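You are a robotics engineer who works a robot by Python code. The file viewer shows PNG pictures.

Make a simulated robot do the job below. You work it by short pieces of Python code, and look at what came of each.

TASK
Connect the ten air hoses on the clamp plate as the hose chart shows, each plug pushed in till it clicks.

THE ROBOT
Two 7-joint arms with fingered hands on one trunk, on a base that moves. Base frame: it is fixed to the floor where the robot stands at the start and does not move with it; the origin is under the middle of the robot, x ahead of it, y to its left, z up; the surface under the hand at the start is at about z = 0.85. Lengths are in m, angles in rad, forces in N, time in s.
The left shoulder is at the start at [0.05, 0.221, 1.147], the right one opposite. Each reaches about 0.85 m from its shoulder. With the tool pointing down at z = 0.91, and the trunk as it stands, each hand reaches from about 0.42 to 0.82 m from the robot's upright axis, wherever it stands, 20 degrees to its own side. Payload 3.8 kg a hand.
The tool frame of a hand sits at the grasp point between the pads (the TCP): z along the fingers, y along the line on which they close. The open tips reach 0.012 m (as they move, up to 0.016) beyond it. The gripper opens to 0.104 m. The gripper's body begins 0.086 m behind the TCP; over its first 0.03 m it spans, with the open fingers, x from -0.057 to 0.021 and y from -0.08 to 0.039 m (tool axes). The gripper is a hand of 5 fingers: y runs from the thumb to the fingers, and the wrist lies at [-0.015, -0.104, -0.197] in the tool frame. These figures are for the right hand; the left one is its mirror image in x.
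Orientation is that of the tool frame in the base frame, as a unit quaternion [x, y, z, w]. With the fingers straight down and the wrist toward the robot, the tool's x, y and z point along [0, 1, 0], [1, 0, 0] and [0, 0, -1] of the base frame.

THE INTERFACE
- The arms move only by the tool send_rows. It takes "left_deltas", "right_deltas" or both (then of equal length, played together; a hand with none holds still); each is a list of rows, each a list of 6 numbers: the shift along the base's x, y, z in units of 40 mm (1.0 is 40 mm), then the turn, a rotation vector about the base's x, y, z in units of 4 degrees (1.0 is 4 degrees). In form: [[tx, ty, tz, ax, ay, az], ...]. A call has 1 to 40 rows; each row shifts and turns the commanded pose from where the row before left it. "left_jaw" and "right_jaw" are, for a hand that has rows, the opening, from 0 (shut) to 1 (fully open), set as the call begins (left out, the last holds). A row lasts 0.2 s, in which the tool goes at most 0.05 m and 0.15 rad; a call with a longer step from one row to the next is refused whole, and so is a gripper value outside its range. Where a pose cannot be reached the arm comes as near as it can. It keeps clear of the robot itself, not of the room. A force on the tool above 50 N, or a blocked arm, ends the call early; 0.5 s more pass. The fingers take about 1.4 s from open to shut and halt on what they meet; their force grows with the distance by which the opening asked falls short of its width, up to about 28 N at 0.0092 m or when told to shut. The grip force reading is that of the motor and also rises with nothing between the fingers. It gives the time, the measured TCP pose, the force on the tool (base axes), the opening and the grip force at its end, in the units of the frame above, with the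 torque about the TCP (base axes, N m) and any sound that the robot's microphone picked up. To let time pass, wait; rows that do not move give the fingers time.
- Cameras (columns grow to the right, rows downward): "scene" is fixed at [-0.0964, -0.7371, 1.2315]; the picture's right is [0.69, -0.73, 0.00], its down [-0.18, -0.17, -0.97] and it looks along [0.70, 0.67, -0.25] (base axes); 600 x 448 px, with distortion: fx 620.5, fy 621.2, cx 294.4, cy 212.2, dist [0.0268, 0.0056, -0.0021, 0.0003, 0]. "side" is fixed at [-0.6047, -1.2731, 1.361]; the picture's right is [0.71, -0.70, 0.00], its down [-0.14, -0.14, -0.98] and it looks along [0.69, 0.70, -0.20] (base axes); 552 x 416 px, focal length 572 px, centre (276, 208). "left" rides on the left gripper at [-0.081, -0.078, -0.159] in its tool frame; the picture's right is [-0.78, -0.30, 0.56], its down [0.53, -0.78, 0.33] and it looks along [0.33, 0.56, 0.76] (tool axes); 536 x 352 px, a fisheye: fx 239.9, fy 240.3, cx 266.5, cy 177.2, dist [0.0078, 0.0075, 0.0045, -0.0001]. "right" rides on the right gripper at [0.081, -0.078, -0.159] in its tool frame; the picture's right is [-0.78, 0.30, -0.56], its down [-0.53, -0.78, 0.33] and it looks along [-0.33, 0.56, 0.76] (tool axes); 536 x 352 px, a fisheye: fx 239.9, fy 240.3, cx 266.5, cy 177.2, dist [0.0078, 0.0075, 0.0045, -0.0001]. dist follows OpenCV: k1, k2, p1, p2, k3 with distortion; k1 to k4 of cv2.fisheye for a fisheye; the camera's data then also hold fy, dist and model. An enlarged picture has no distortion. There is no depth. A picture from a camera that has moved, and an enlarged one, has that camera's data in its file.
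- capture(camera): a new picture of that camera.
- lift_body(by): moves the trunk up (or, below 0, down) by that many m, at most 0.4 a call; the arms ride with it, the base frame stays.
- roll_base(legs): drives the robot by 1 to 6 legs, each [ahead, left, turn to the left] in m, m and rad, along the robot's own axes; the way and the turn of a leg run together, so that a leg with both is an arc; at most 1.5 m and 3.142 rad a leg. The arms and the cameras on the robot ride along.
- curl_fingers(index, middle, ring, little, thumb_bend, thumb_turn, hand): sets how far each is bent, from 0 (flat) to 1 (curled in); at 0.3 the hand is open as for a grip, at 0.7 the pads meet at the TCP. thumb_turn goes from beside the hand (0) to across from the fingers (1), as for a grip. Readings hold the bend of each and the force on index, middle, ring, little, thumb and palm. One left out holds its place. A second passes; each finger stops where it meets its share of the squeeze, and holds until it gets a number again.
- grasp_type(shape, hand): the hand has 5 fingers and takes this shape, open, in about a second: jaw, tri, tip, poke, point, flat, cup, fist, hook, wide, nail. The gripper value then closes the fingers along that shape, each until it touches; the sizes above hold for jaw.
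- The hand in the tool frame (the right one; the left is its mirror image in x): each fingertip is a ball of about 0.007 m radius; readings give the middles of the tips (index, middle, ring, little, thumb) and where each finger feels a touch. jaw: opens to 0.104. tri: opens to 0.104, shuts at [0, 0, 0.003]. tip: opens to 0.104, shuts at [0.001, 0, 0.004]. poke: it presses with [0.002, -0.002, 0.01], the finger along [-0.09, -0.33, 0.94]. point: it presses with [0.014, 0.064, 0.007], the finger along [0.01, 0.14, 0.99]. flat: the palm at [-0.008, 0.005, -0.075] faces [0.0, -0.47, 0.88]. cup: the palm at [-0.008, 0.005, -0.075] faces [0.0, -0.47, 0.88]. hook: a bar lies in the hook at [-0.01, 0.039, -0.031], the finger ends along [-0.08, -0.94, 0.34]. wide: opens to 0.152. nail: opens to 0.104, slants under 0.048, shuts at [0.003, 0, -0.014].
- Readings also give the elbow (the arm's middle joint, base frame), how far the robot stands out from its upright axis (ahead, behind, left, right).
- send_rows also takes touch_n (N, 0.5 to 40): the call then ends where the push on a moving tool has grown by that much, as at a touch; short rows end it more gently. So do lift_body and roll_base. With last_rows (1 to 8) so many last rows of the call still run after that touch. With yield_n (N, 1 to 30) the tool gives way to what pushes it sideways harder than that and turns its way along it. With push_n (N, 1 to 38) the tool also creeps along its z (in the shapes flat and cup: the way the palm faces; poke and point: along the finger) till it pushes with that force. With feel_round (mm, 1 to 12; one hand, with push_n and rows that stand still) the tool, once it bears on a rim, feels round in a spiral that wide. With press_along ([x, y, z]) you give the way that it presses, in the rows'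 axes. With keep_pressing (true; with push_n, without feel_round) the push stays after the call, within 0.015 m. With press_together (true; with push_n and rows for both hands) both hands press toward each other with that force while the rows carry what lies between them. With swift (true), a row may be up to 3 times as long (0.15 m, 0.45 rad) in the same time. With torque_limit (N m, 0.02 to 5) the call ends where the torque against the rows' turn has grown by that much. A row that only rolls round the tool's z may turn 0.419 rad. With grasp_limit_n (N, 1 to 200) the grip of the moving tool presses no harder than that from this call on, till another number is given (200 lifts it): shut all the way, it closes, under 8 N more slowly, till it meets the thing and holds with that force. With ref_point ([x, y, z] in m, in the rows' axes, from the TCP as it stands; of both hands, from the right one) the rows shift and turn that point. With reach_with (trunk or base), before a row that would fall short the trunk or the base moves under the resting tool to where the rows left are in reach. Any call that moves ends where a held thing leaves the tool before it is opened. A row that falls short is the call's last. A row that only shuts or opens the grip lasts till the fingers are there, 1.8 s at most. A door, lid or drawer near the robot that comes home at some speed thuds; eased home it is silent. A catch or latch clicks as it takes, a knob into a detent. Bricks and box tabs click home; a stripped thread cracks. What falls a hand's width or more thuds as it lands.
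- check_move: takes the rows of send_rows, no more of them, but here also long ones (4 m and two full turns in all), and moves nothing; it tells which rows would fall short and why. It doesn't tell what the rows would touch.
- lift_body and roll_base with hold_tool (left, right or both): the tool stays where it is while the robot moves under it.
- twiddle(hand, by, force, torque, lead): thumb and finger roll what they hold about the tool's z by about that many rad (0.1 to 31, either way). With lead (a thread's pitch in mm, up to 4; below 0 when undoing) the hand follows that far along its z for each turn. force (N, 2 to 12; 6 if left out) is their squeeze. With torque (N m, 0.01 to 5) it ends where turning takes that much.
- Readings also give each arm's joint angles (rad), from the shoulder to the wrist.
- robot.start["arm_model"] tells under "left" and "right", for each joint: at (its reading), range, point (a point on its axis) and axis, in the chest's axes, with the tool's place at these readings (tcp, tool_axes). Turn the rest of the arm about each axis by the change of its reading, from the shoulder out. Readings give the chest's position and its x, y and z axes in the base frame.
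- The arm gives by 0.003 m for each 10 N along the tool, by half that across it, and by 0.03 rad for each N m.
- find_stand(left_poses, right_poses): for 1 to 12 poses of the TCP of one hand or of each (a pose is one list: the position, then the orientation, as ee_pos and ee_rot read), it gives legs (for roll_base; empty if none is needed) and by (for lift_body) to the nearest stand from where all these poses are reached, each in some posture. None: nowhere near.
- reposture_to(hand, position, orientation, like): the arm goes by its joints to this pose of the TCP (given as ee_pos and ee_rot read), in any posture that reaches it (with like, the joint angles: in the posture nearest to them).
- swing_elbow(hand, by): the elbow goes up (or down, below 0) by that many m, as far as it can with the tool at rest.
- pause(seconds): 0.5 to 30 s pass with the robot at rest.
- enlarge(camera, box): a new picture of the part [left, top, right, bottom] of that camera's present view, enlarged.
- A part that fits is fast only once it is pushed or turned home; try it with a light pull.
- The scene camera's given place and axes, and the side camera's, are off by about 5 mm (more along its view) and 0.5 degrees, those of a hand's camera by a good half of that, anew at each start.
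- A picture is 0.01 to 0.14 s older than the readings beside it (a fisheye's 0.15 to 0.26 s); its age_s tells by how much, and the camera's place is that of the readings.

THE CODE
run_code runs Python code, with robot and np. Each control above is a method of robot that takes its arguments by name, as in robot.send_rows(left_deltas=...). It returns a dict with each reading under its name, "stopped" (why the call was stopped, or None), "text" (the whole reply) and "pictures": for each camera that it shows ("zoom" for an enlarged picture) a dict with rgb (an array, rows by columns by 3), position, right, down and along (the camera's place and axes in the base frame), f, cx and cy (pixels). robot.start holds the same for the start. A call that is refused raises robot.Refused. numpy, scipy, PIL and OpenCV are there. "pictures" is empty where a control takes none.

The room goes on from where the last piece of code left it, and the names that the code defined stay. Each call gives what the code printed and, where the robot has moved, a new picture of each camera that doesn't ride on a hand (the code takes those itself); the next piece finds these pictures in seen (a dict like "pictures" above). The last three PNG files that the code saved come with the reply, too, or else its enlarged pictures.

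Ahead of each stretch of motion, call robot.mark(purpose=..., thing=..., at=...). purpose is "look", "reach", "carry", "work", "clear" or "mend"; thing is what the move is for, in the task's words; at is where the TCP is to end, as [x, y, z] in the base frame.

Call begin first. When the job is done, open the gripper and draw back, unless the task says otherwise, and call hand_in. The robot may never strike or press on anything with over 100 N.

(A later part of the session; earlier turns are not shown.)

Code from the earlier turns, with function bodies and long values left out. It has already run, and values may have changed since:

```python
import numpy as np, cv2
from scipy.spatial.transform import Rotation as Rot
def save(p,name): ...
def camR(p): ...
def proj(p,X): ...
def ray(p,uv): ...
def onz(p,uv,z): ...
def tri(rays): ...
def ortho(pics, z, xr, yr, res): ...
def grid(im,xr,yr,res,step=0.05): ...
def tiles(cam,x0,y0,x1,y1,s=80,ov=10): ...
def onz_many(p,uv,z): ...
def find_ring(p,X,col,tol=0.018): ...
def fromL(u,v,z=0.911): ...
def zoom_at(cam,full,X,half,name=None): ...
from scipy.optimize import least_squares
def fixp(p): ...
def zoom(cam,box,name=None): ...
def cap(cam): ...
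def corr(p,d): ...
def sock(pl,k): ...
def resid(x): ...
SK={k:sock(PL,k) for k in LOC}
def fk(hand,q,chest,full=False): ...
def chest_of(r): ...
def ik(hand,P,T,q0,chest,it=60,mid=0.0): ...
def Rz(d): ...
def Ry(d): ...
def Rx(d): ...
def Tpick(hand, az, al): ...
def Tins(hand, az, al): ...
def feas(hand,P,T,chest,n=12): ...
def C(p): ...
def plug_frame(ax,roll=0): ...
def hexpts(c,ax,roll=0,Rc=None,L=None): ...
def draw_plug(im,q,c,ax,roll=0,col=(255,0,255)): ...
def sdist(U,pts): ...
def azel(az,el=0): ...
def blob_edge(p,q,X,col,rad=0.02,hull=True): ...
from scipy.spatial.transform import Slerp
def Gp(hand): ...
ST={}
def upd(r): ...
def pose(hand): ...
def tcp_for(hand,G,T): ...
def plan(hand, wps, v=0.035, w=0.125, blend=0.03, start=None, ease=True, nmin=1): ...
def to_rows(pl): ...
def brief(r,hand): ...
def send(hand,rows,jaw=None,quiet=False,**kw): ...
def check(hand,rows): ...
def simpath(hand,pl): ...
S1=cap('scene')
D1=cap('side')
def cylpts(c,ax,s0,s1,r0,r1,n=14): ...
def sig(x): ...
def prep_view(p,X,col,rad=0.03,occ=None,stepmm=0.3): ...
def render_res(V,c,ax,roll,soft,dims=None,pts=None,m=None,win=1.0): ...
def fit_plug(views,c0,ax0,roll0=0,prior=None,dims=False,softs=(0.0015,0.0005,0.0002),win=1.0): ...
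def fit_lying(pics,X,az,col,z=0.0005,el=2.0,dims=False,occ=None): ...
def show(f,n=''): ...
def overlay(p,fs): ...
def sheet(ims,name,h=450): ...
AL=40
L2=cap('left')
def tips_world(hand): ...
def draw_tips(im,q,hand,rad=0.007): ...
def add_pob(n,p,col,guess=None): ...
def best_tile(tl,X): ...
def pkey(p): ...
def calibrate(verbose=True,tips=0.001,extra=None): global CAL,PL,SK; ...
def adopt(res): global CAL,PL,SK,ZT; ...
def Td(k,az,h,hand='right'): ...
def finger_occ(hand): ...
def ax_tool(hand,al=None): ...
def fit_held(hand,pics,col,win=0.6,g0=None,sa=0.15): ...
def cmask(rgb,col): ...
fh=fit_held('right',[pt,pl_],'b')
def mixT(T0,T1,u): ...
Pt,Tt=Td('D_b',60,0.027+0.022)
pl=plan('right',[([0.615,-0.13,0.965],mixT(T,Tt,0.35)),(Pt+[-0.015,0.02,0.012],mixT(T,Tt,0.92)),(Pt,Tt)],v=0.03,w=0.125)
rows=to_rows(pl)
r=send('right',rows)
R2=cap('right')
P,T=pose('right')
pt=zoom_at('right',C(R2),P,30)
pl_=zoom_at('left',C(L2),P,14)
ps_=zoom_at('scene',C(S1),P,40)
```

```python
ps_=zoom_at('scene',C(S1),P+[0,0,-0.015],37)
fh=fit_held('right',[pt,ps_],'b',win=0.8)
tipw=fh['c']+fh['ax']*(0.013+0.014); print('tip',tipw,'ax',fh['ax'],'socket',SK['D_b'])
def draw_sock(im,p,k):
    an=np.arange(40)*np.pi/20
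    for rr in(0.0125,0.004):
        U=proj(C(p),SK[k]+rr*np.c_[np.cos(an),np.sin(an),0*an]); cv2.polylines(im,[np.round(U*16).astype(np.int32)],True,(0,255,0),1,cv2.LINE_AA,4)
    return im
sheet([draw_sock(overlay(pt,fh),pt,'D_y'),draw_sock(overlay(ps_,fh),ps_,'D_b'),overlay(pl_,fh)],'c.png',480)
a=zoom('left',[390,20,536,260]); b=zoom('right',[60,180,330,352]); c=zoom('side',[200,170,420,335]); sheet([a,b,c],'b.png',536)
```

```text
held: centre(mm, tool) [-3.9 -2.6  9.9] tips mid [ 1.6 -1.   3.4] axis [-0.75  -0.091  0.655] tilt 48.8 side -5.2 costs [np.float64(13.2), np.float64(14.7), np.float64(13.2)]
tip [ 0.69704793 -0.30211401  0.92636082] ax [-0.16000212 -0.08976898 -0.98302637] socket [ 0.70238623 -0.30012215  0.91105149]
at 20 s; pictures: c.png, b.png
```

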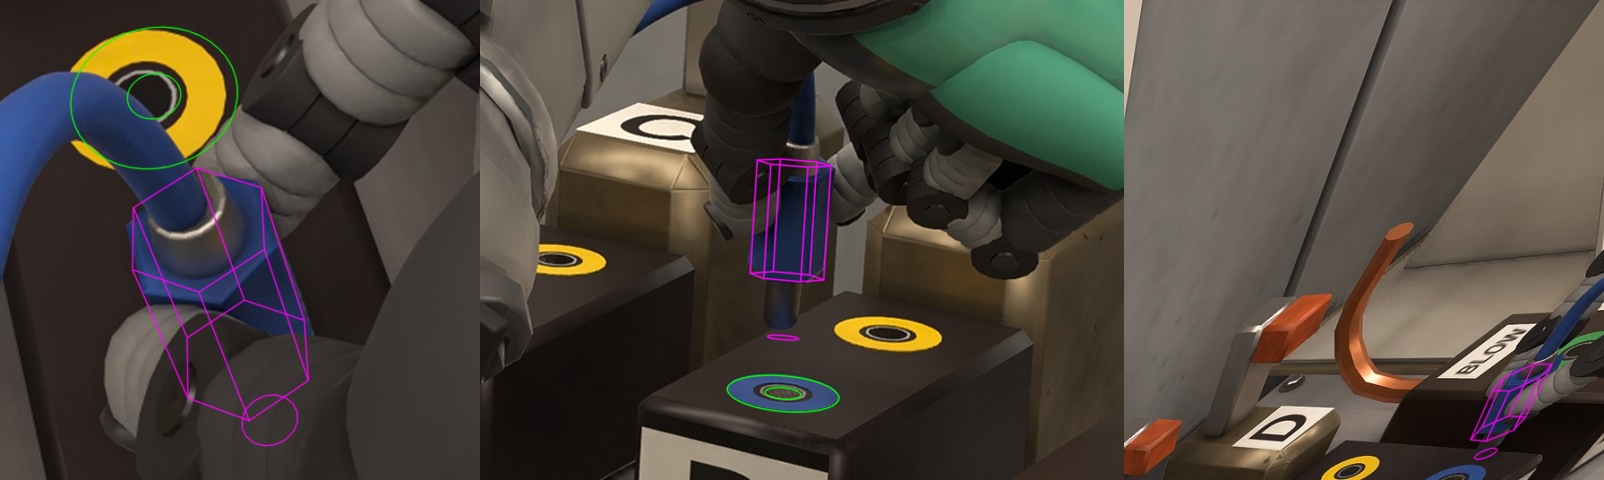

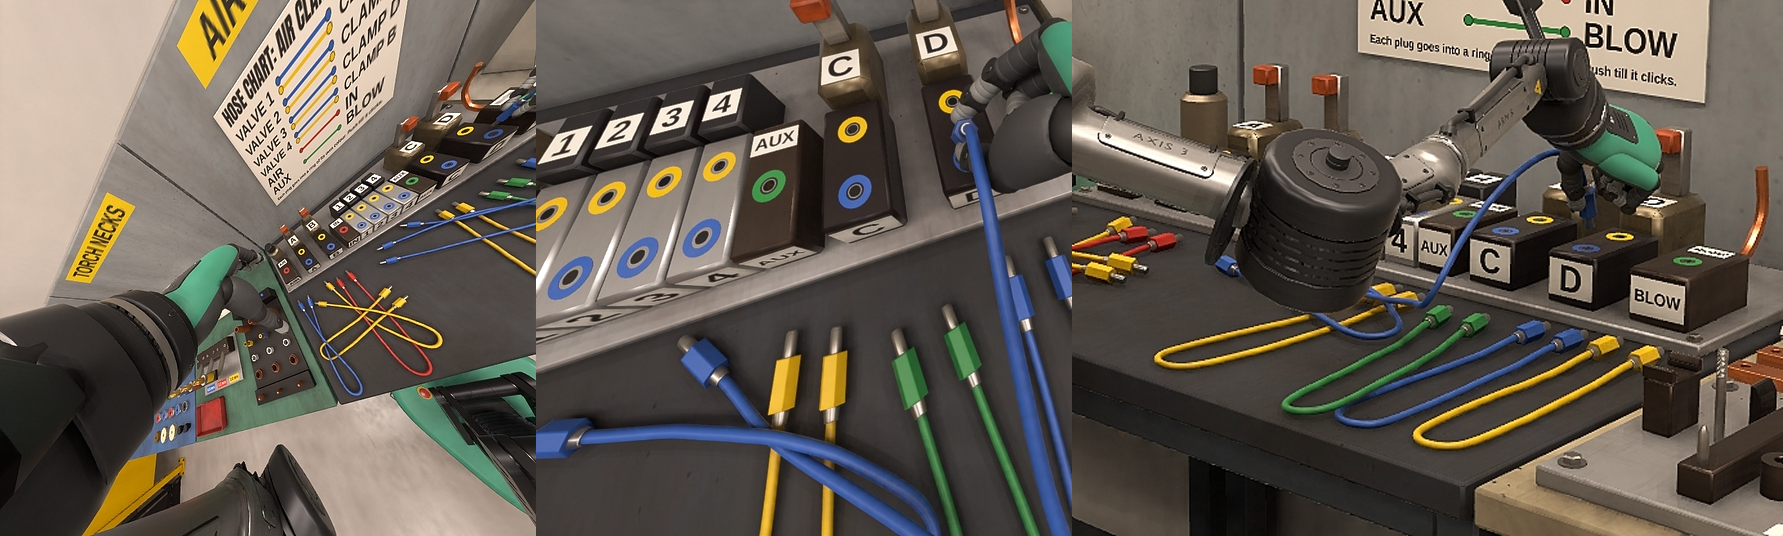

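```python
ps_=zoom_at('scene',C(S1),P+[0,0,-0.015],37); pt=zoom_at('right',C(R2),P,25); pd_=zoom_at('side',C(D1),P+[0,0,-0.015],30); pl_=zoom_at('left',C(L2),P+[0,0,-0.01],6)
fh=fit_held('right',[pt,ps_],'b',win=0.8)
tipw=fh['c']+fh['ax']*(0.013+0.014); print('tip',tipw,'ax',fh['ax'],'socket',SK['D_b'])
sheet([pt,ps_,pl_],'b.png',480)
sheet([draw_sock(overlay(pt,fh),pt,'D_y'),draw_sock(overlay(ps_,fh),ps_,'D_b'),draw_sock(overlay(pl_,fh),pl_,'D_b')],'c.png',480)
```

```text
Traceback (most recent call last):
  File "code26", line 2, in <module>
    ps_=zoom_at('scene',C(S1),P+[0,0,-0.015],37); pt=zoom_at('right',C(R2),P,25); pd_=zoom_at('side',C(D1),P+[0,0,-0.015],30); pl_=zoom_at('left',C(L2),P+[0,0,-0.01],6)
                                                                                                                                   ~~~~~~~^^^^^^^^^^^^^^^^^^^^^^^^^^^^^^
  File "code6", line 42, in zoom_at
    return zoom(cam,[x0,y0,int(x0+2*a),int(y0+2*half)],name)
  File "code8", line 9, in zoom
    p=fixp(robot.enlarge(camera=cam,box=box)['pictures']['zoom']); p['cam']=cam
           ~~~~~~~~~~~~~^^^^^^^^^^^^^^^^^^^^
Refused: the op, or a key or number that it needs
at 23 s; pictures: 196_zoom.png, 197_zoom.png, 198_zoom.png
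```

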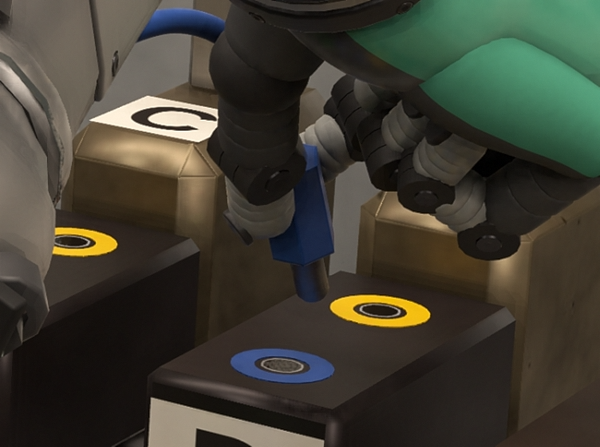

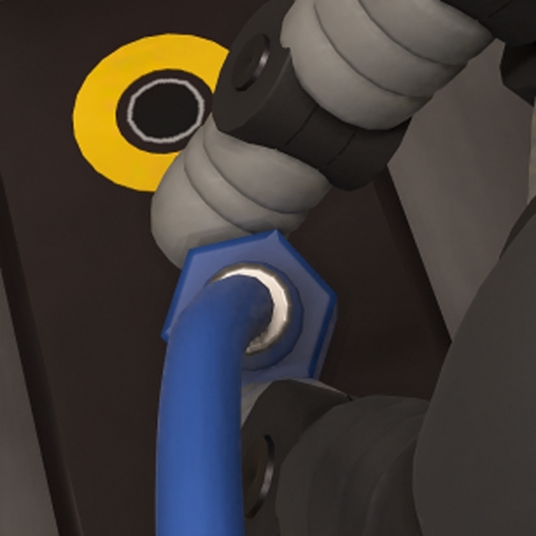

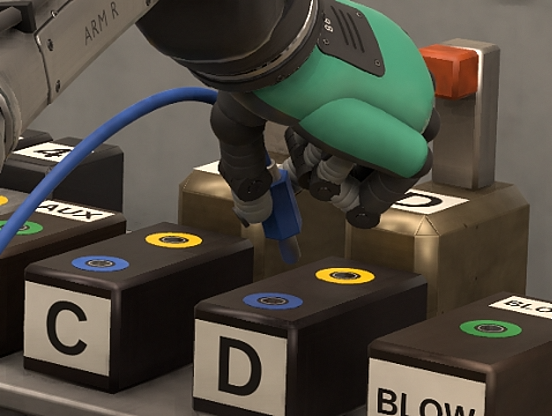

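```python
old=(pt,ps_,pd_)
rr=robot.enlarge(camera='scene',box=[410,212,510,286]); print(rr['text'][:1500]); ps_=fixp(rr['pictures']['zoom']); ps_['cam']='scene'
pt=zoom_at('right',C(R2),P,25); pl_=zoom_at('left',C(L2),P+[0,0,-0.01],10)
r=upd(robot.pause(seconds=0.5)); brief(r,'right'); print(r['right_finger forces'], r['right_fingertips'],r['right_bend'])
sheet([pt,ps_,pl_],'b.png',480)
```

```text
6.04 times; it has an f, cx and cy of its own
t=27.0 ee_pos=[0.7018, -0.3036, 0.9629] wrist_force=[-0.6, 0.7, -0.3] ft_torque=[0.0, -0.03, -0.04] finger_gap=0.0062 grip_force=12.7  {'left_mean force': [0.11, -0.07, 0.23], 'right_mean force': [-0.11, 0.09, -0.36], 'right_touch': [[0.0057, 0.0044, 0.0045], None, None, None, [-0.0032, -0.0073, 0.0025]]}
[13.6, 0.0, 0.0, 0.0, 13.5, 0.0] [[0.0079, 0.0064, 0.0038], [-0.009, -0.0017, -0.0586], [-0.0251, -0.0036, -0.0658], [-0.0372, -0.0054, -0.0694], [-0.0062, -0.0119, 0.0024]] [0.69, 1.0, 1.0, 1.0, 0.66, 1.0]
at 27 s; pictures: scene, side, b.png
```

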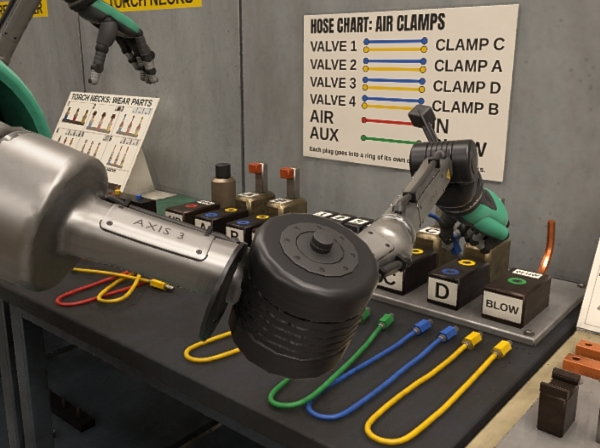

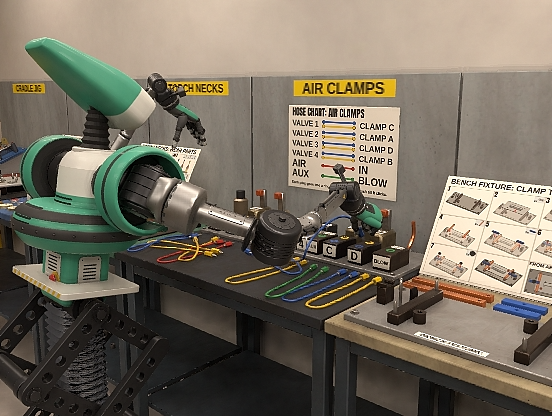

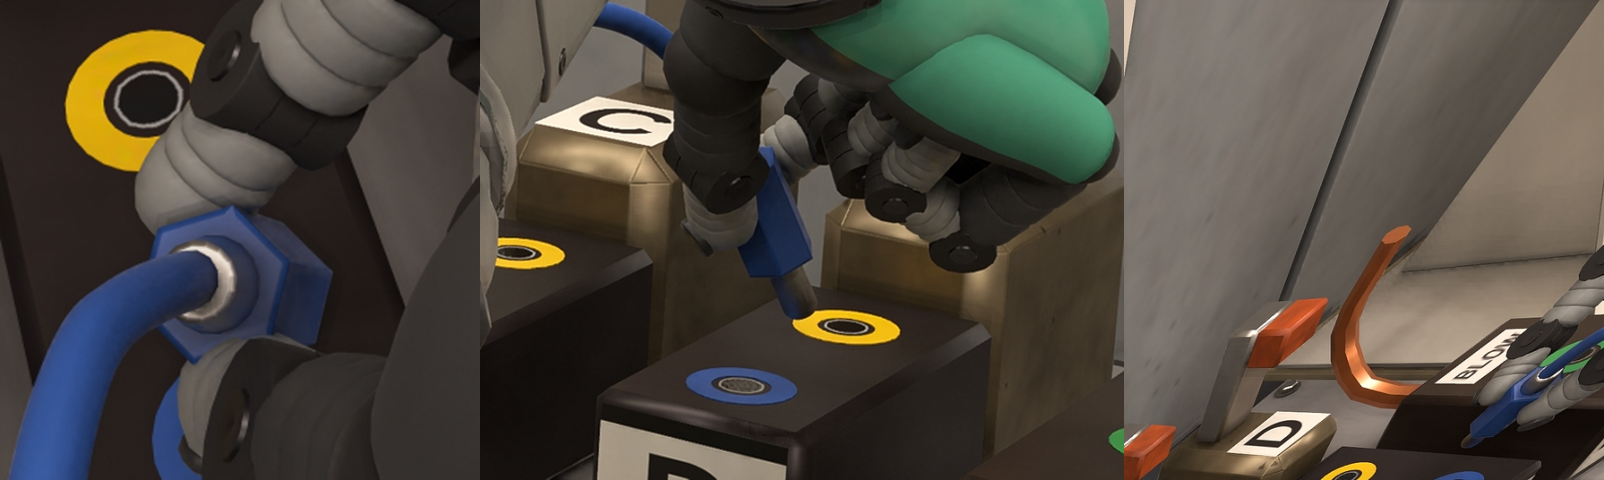

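```python
robot.mark(purpose='mend',thing='plug of a blue hose, tipped in the pinch',at=list(map(float,P)))
r=send('right',[[0]*6]*4,jaw=0.0,grasp_limit_n=5); print(r['right_finger forces'], r['right_fingertips'],r['right_bend'])
ps_=zoom_at('scene',C(S1),P+[0,0,-0.015],37); pt=zoom_at('right',C(R2),P,25); pl_=zoom_at('left',C(L2),P+[0,0,-0.01],10)
sheet([pt,ps_,pl_],'b.png',480)
```

```text
t=28.2 ee_pos=[0.7018, -0.3036, 0.9628] wrist_force=[-0.2, -0.6, -0.7] ft_torque=[-0.02, -0.01, -0.01] finger_gap=0.0068 grip_force=2.9  {'left_mean force': [-0.08, -0.1, 0.03], 'right_mean force': [-0.19, 0.06, -0.27], 'right_touch': [[0.0007, 0.0052, 0.0051], None, None, None, [-0.0031, -0.01, 0.0028]], "right joints allow a turn about the tool's z of": [1.396, -1.396]}
[4.6, 0.0, 0.1, 0.0, 4.6, 0.1] [[0.0015, 0.0086, 0.0033], [-0.0091, -0.0042, -0.0548], [-0.0248, -0.0056, -0.0623], [-0.0355, -0.0075, -0.0676], [-0.004, -0.0166, 0.0032]] [0.67, 0.98, 1.0, 1.0, 0.66, 1.0]
at 28 s; pictures: scene, side, b.png
```

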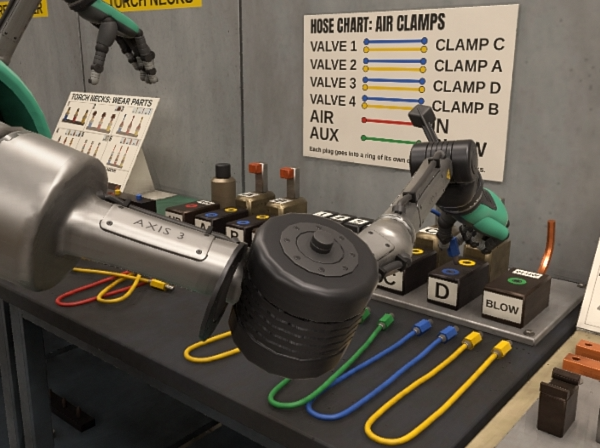

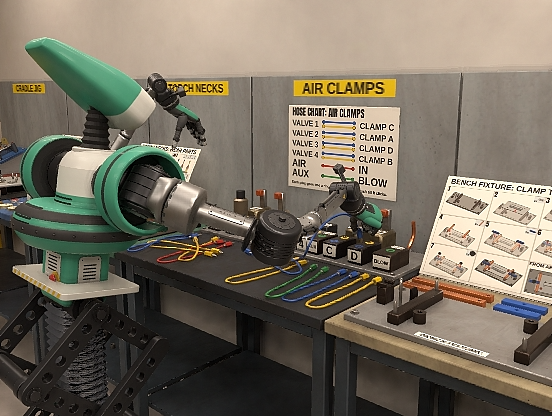

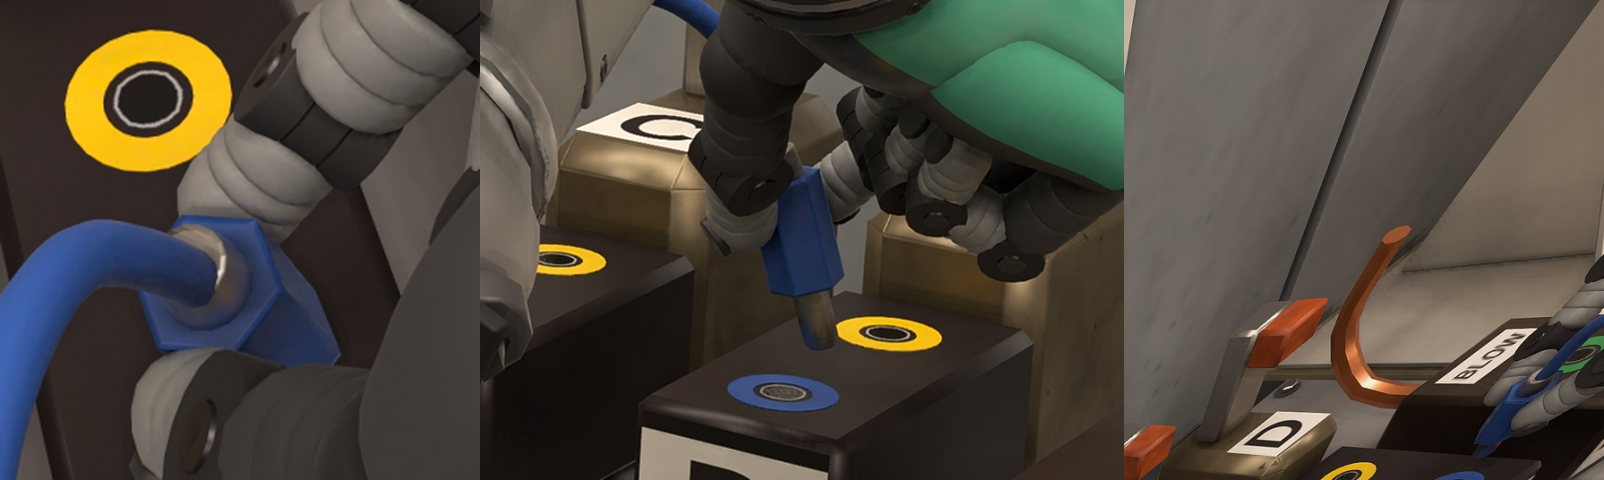

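```python
prev=(pt,ps_,pl_)
k1=448/480; k2=536/480
top,e=tri([ray(C(ps_),((793-480)*k1,172*k1)),ray(C(pt),(210*k2,283*k2))]); print(top,e)
tip,e=tri([ray(C(ps_),((821-480)*k1,342*k1)),ray(C(pl_),((1481-1124)*k2,454*k2))]); print(tip,e,np.linalg.norm(tip-top))
a0=(tip-top)/np.linalg.norm(tip-top); P,T=pose('right'); g0=(T.T@(top+0.013*a0-P),T.T@a0)
ps_=zoom_at('scene',C(S1),P+[0,0,-0.015],37); pt=zoom_at('right',C(R2),P,25); pl_=zoom_at('left',C(L2),P+[0,0,-0.01],10)
fh=fit_held('right',[pt,ps_],'b',win=0.5,g0=g0)
tipw=fh['c']+fh['ax']*(0.013+0.014); print('tip',tipw,'ax',fh['ax'],'socket',SK['D_b'])
sheet([draw_sock(overlay(pt,fh),pt,'D_y'),draw_sock(overlay(ps_,fh),ps_,'D_b'),draw_sock(overlay(pl_,fh),pl_,'D_b')],'c.png',480)
```

```text
[ 0.69855381 -0.29967941  0.96429569] [np.float64(0.001548250915813073), np.float64(0.0015482509158130594)]
[ 0.70327991 -0.30827677  0.92446522] [np.float64(0.0005284639290196914), np.float64(0.0005284639290196951)] 0.04102093251323578
held: centre(mm, tool) [-7.5 -3.6 10.5] tips mid [-1.2 -4.   3.3] axis [-0.64   0.12   0.759] tilt 40.1 side 6.9 costs [np.float64(35.5), np.float64(35.7), np.float64(35.3)]
tip [ 0.70174327 -0.3028247   0.92315604] ax [ 0.09764445 -0.06899353 -0.992827  ] socket [ 0.70238623 -0.30012215  0.91105149]
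at 32 s; pictures: c.png
```

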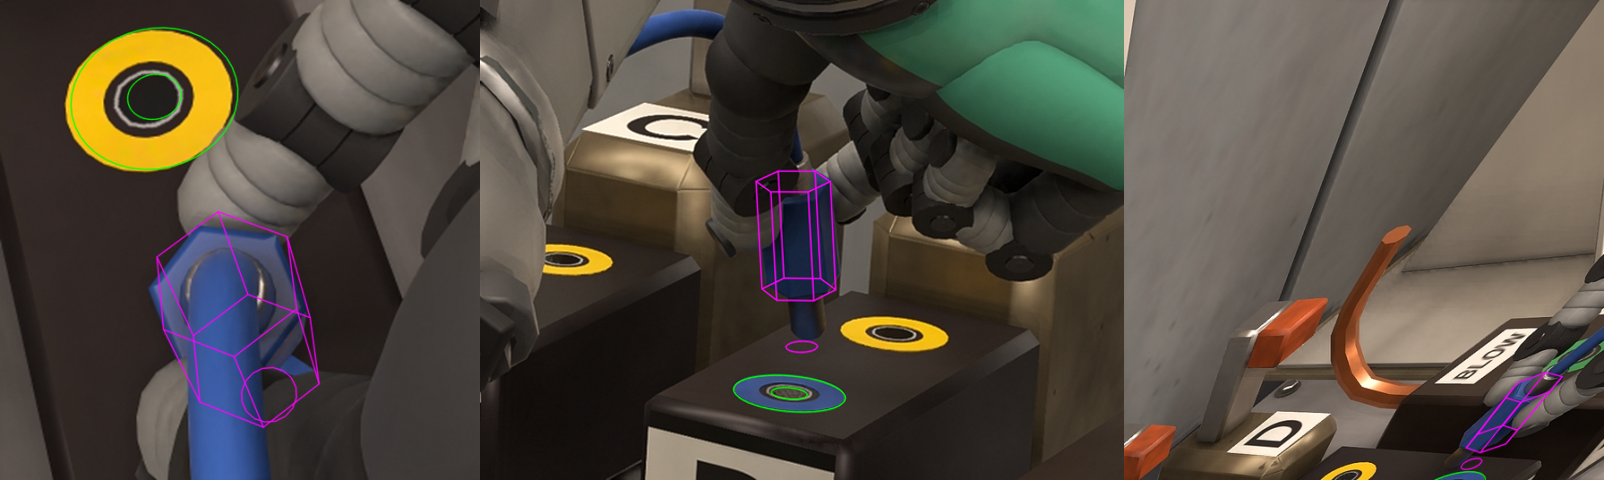

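```python
ps_=zoom_at('scene',C(S1),P+[0,0,-0.015],37); pt=zoom_at('right',C(R2),P,25); pl_=zoom('left',[459,47,491,79]); pd_=zoom_at('side',C(D1),P+[0,0,-0.015],30)
save(np.hstack([pt['rgb'],pl_['rgb']]),'b.png'); save(ps_,'c.png'); save(pd_,'a.png')
print(proj(C(L2),P+[0,0,-0.02]))
```

```text
[508.35098514  23.22220674]
at 35 s; pictures: b.png, c.png, a.png
```

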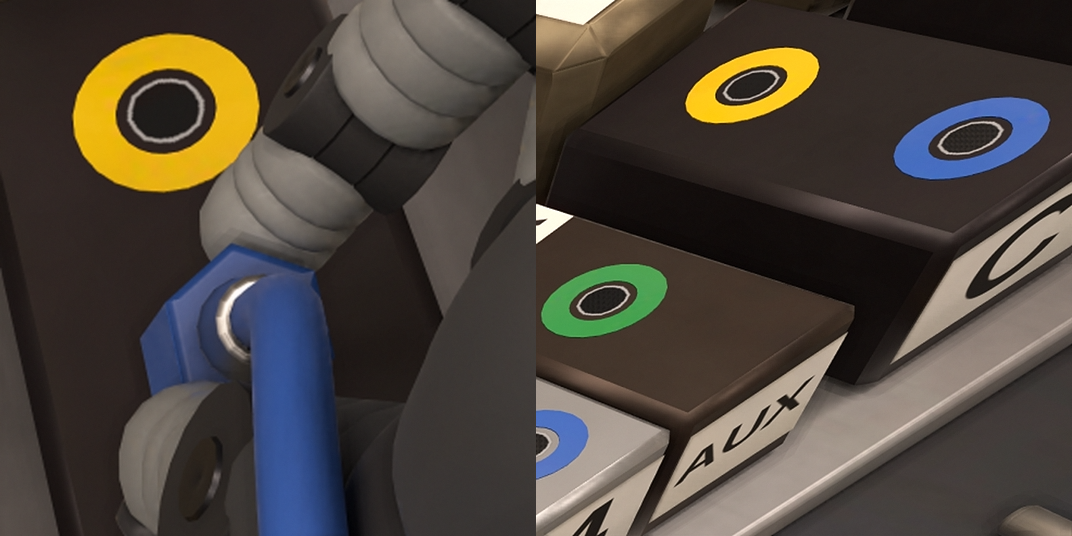

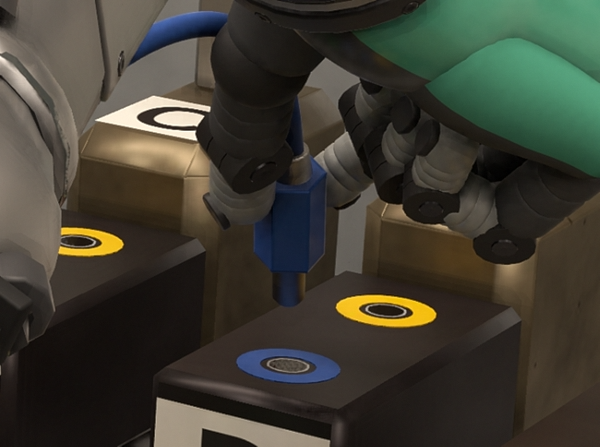

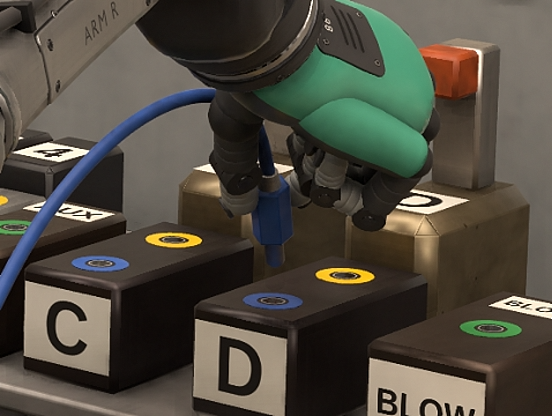

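```python
def fit_pts(obs,c0,a0,roll0=0):
    _,u,v=plug_frame(a0)
    def un(x): a=a0+u*x[3]+v*x[4]; return x[:3],a/np.linalg.norm(a),x[5]
    def f(x):
        c,a,ro=un(x); H=hexpts(c,a,ro); r=[]
        for p,w,uv in obs:
            X=H[w] if isinstance(w,int) else c+a*w; q=C(p)
            r+=list((proj(q,X)-uv)/p['f']*((X-q['position'])@q['along'])*1000)
        return np.array(r+[0.01*(x[5]-roll0)])
    s=least_squares(f,np.r_[c0,0,0,roll0],x_scale=[.001]*3+[.05]*3); c,a,ro=un(s.x)
    return dict(c=c,ax=a,roll=ro,cost=2*s.cost,res=s.fun)
P,T=pose('right'); best=None
for sgn in(1,-1):
  for ro in np.arange(6)*np.pi/3:
    obs=[(ps_,0.027,(289,298)),(ps_,-0.013,(297,180)),(pt,-0.020,(262,318))]+[(pt,6+(sgn*i)%6,uv) for i,uv in enumerate([(316,272),(233,245),(168,301),(183,382)])]+[(pt,(sgn*2)%6,(142,338))]
    f=fit_pts(obs,P,T@ax_tool('right',10),ro)
    if best is None or f['cost']<best['cost']: best=f
fh=best; print(fh, T.T@(fh['c']-P), T.T@fh['ax'], fh['c']+0.027*fh['ax'])
o1=overlay(pt,fh); o2=overlay(ps_,fh)
ps_=zoom_at('scene',C(S1),P+[0,0,-0.015],37); pt=zoom_at('right',C(R2),P,25); pl_=zoom('left',[488,3,528,43])
sheet([o1,o2],'b.png',480); sheet([overlay(pt,fh),overlay(ps_,fh),overlay(pl_,fh)],'c.png',480)
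```

```text
{'c': array([ 0.70308051, -0.29776182,  0.94827422]), 'ax': array([ 0.37834519,  0.16982956, -0.90995211]), 'roll': np.float64(2.551103935409018), 'cost': np.float64(4.435466174016829), 'res': array([-0.23715596,  0.63937262, -1.50319224, -0.2269508 ,  0.28883937,
       -0.13151411, -0.28536336, -0.33433066,  0.07795916, -0.23071989,
        0.39194058, -0.14625177,  0.7283238 ,  0.20879075, -0.0344555 ,
       -0.74553703,  0.00456709])} [-0.0048594  -0.00181619  0.01482599] [-0.31909467  0.24243338  0.91619029] [ 0.71329583 -0.29317642  0.92370552]
at 38 s; pictures: b.png, c.png
```

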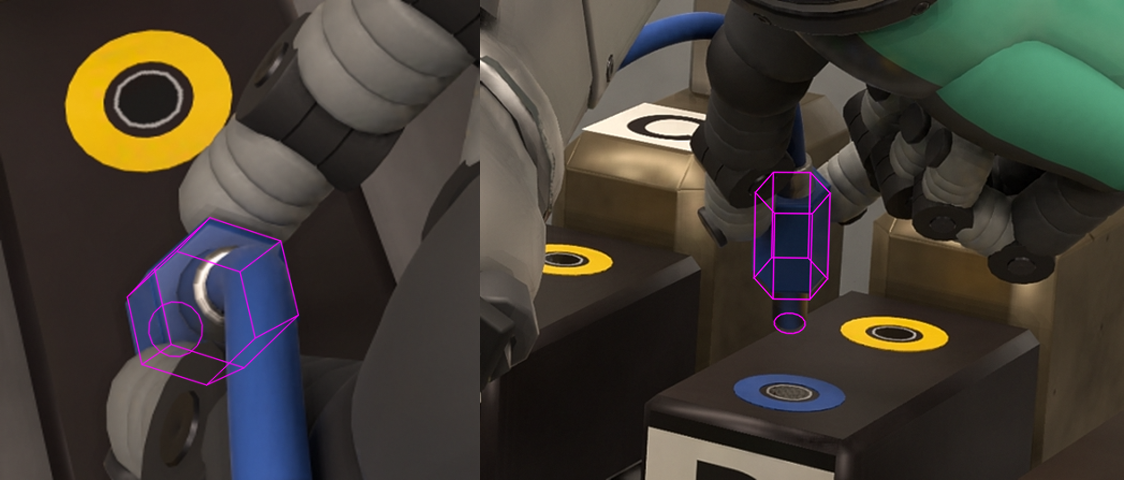

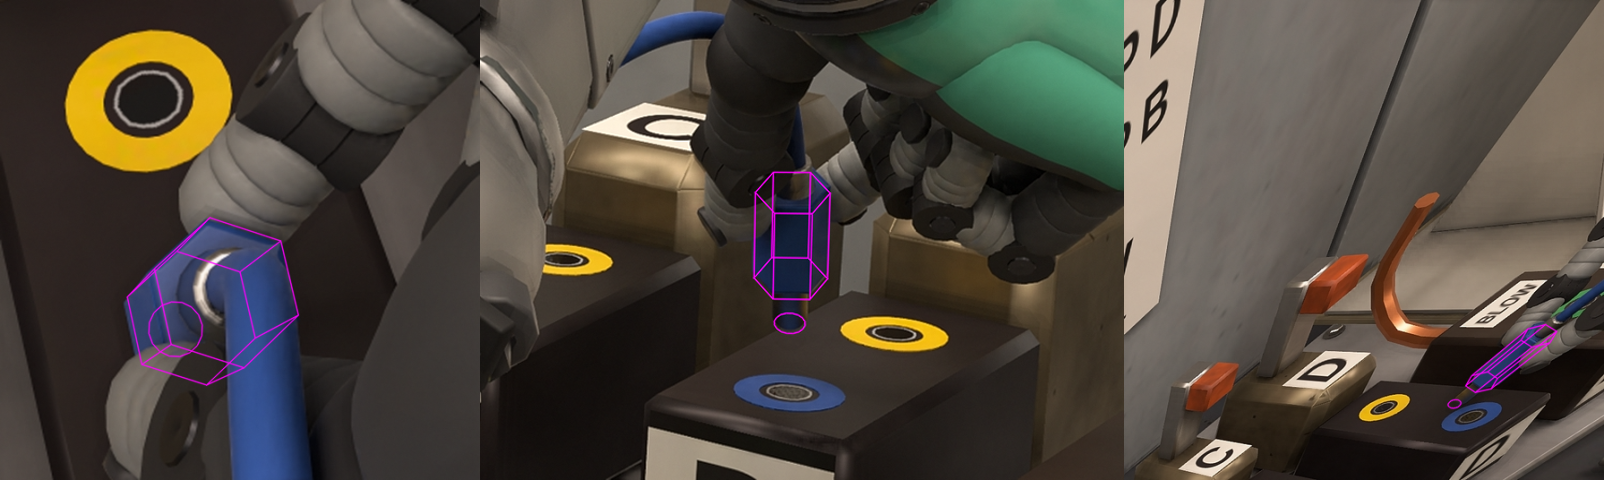

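```python
def rot_to(a,b):
    v=np.cross(a,b); s=np.linalg.norm(v); return Rot.from_rotvec(v/max(s,1e-9)*np.arctan2(s,a@b)).as_matrix()
P,T=pose('right'); tipt=T.T@(fh['c']+0.027*fh['ax']-P); at=T.T@fh['ax']
T2=rot_to(fh['ax'],np.array([0,0,-1.]))@T; P2=SK['D_b']+[0,0,0.006]-T2@tipt
robot.mark(purpose='carry',thing='plug of a blue hose to clamp D',at=list(map(float,P2)))
r=send('right',to_rows(plan('right',[(P2,T2)],w=0.1))); print(r['right_finger forces'], r['right_fingertips'])
P,T=pose('right'); fh=dict(c=P+T@(tipt-0.027*at),ax=T@at,roll=0)
ps_=zoom_at('scene',C(S1),P+[0,0,-0.02],37); pt=zoom('right',[236,188,286,238]); pl_=zoom('left',[496,10,528,42])
sheet([pt,ps_,pl_],'b.png',536)
sheet([overlay(pt,fh),draw_sock(overlay(ps_,fh),ps_,'D_b'),draw_sock(overlay(pl_,fh),pl_,'D_b')],'c.png',536)
```

```text
t=39.7 ee_pos=[0.7062, -0.3038, 0.9584] wrist_force=[0.5, 0.5, -0.4] ft_torque=[-0.02, -0.04, 0.0] finger_gap=0.0056 grip_force=3.0  {'right_touch': [[0.0, 0.0048, 0.0051], None, None, None, [0.0, -0.0111, 0.0028]], "right joints allow a turn about the tool's z of": [0.698, -1.047]}
[4.9, 0.0, 0.0, 0.1, 4.8, 0.1] [[0.0008, 0.0101, 0.0035], [-0.0085, -0.0042, -0.0539], [-0.0249, -0.0064, -0.0608], [-0.0355, -0.0064, -0.0665], [-0.0007, -0.0159, 0.0046]]
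at 40 s; pictures: scene, side, b.png, c.png
```

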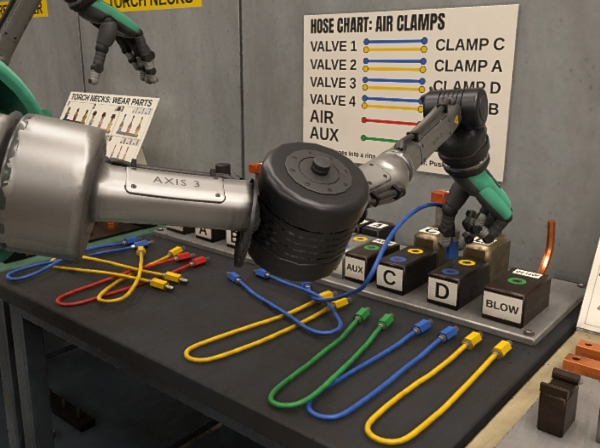

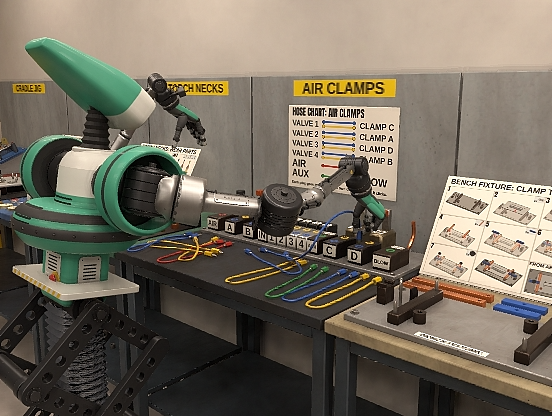

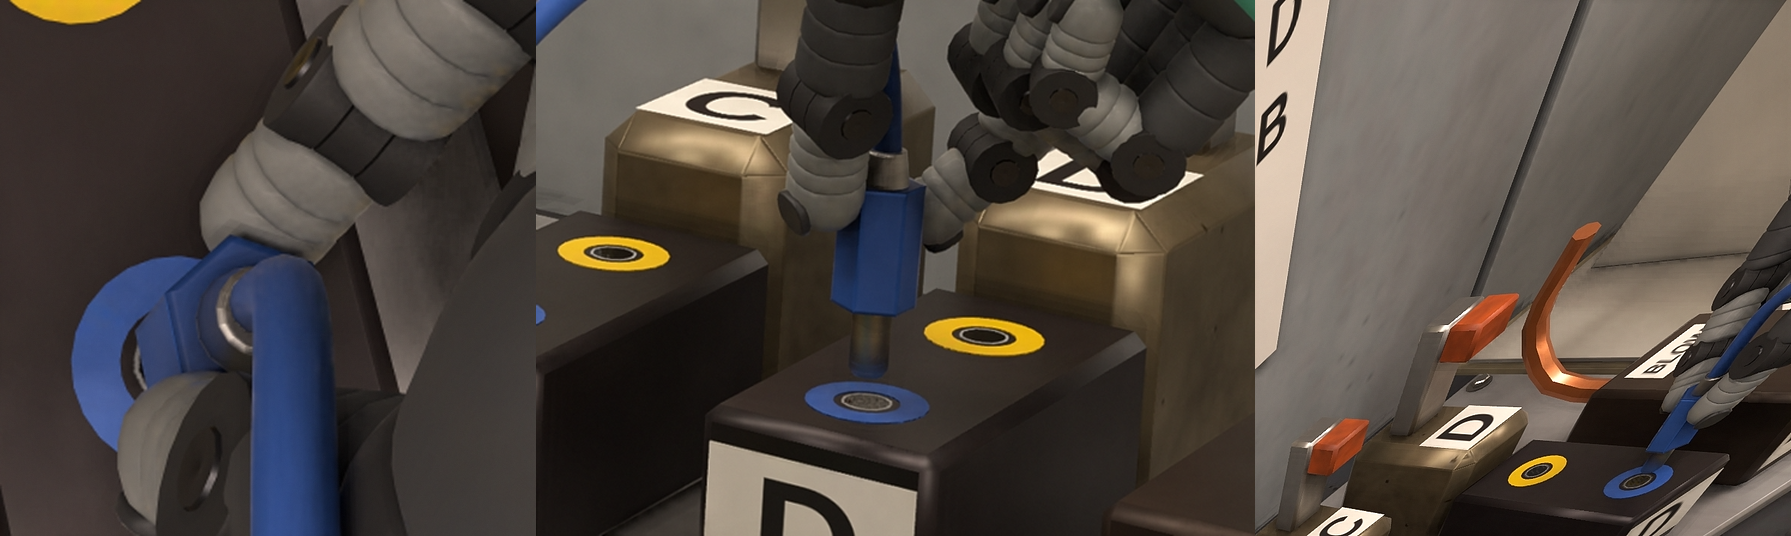

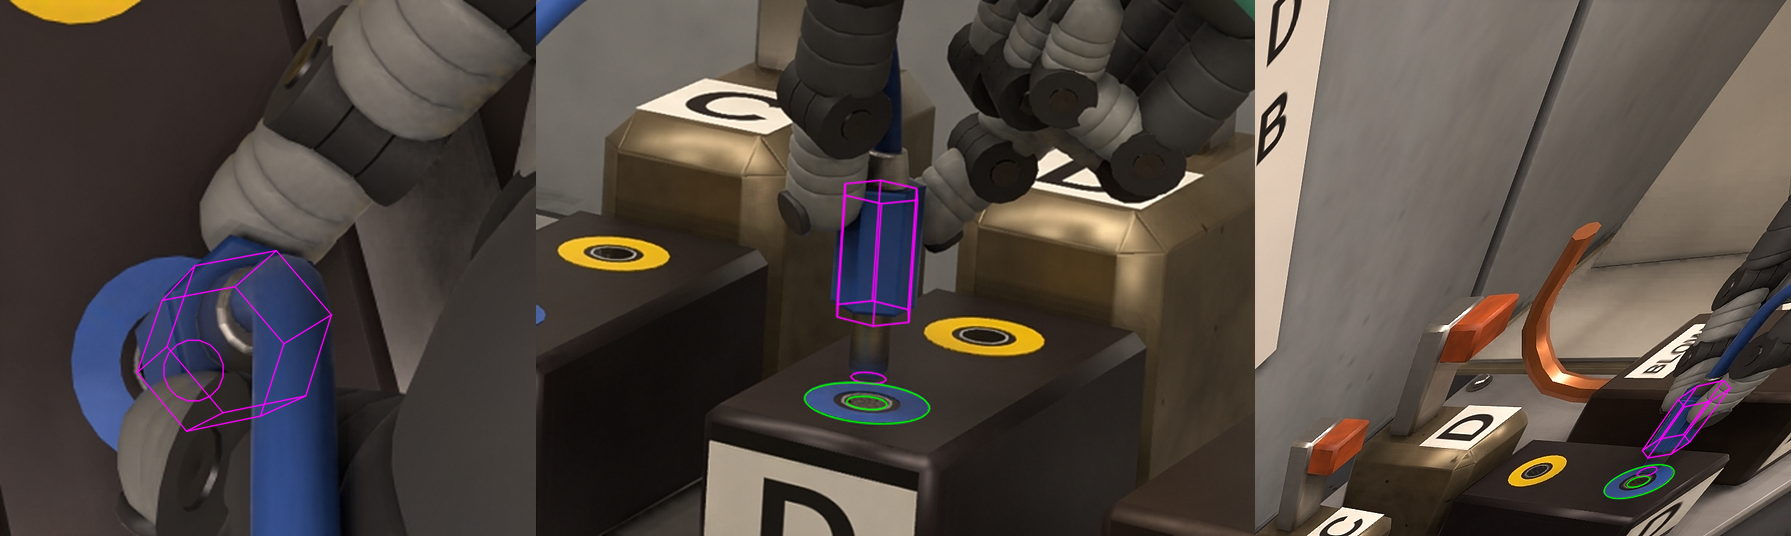

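```python
robot.mark(purpose='work',thing='plug of a blue hose into clamp D',at=list(map(float,P+[0,0,-0.021])))
r=send('right',[[0,0,-0.1,0,0,0]]*4,touch_n=3); print(r['right_finger forces'], r['right_fingertips'])
ps_=zoom_at('scene',C(S1),P+[0,0,-0.03],37); pt=zoom('right',[236,188,286,238]); pl_=zoom('left',[496,10,528,42])
sheet([pt,ps_,pl_],'b.png',536)
```

```text
t=41.5 ee_pos=[0.7067, -0.3047, 0.9468] wrist_force=[-1.0, 0.4, -2.3] ft_torque=[-0.04, -0.02, 0.01] finger_gap=0.0058 grip_force=2.5 STOP:stopped in row 4 (right hand): the force on the tool changed by as much as was asked; the commanded pose now lies on the row's line, as far along as the tool got {'right_touch': [[0.0006, 0.0042, 0.0053], None, None, None, [-0.0004, -0.0108, 0.0034]], "right joints allow a turn about the tool's z of": [0.698, -1.047], 'stopped in row 4 (right hand)': "the force on the tool changed by as much as was asked; the commanded pose now lies on the row's line, as far along as the tool got"}
[4.6, 0.0, 0.0, 0.0, 4.8, 0.0] [[0.0008, 0.0101, 0.0035], [-0.0085, -0.0042, -0.0539], [-0.0249, -0.0064, -0.0608], [-0.0355, -0.0064, -0.0665], [0.0, -0.0163, 0.0042]]
at 42 s; pictures: scene, side, b.png
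```

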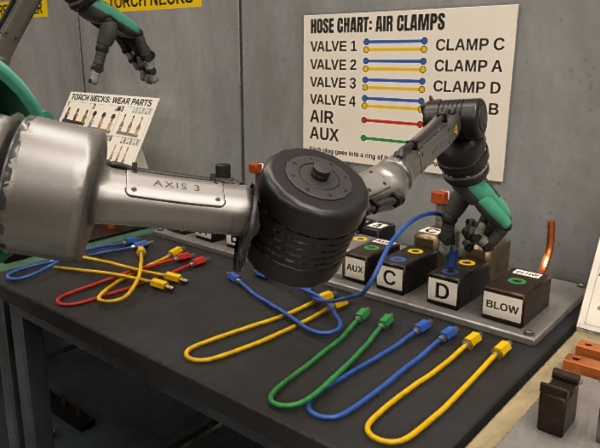

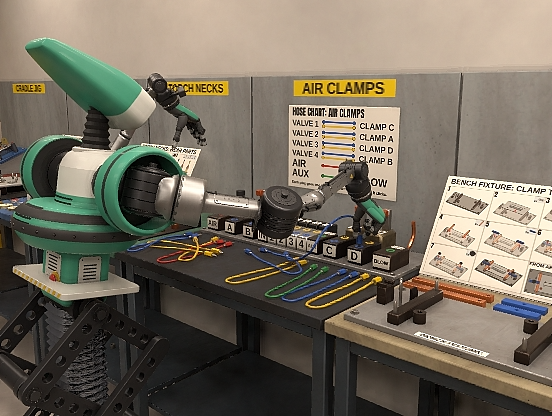

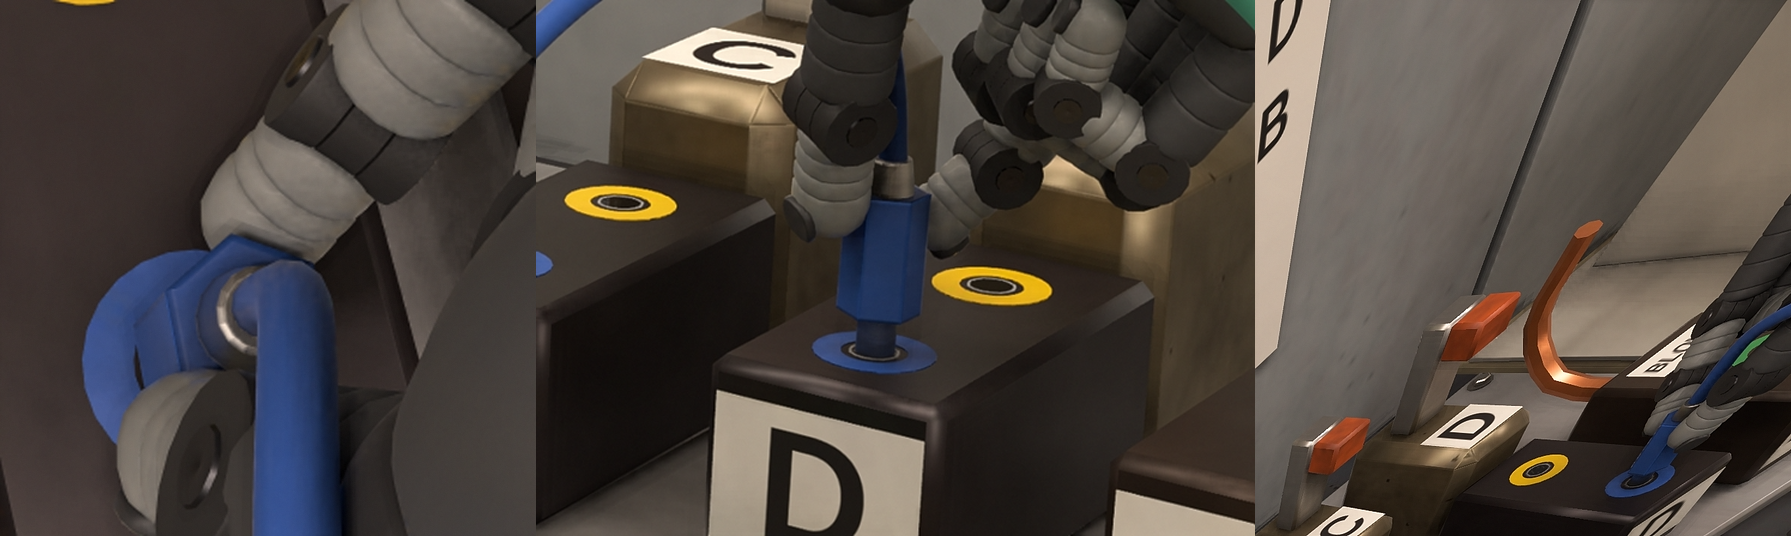

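```python
r=send('right',[[0,0,-0.02,0,0,0]]+[[0,0,-0.075,0,0,0]]*4,jaw=0.0,grasp_limit_n=12,touch_n=22); print(r['right_finger forces'], r['right_fingertips'])
ps_=zoom_at('scene',C(S1),SK['D_b']+[0,0,0.02],37); pt=zoom('right',[236,188,286,238]); pl_=zoom('left',[496,10,528,42])
sheet([pt,ps_,pl_],'b.png',536)
```

```text
t=43.1 ee_pos=[0.7046, -0.3045, 0.9355] wrist_force=[-3.8, -0.5, 3.2] ft_torque=[0.05, 0.08, 0.0] finger_gap=0.0039 grip_force=12.0  {'right_touch': [[0.0105, 0.0009, 0.0028], None, None, None, [-0.0022, -0.0075, 0.003]], "right joints allow a turn about the tool's z of": [0.698, -1.047]}
[9.2, 0.0, 0.1, 0.0, 12.7, 0.1] [[0.0133, 0.0039, 0.0026], [-0.0078, -0.0016, -0.0584], [-0.0248, -0.0045, -0.0649], [-0.0371, -0.0058, -0.0703], [-0.0054, -0.012, 0.0018]]
at 43 s; pictures: scene, side, b.png
```

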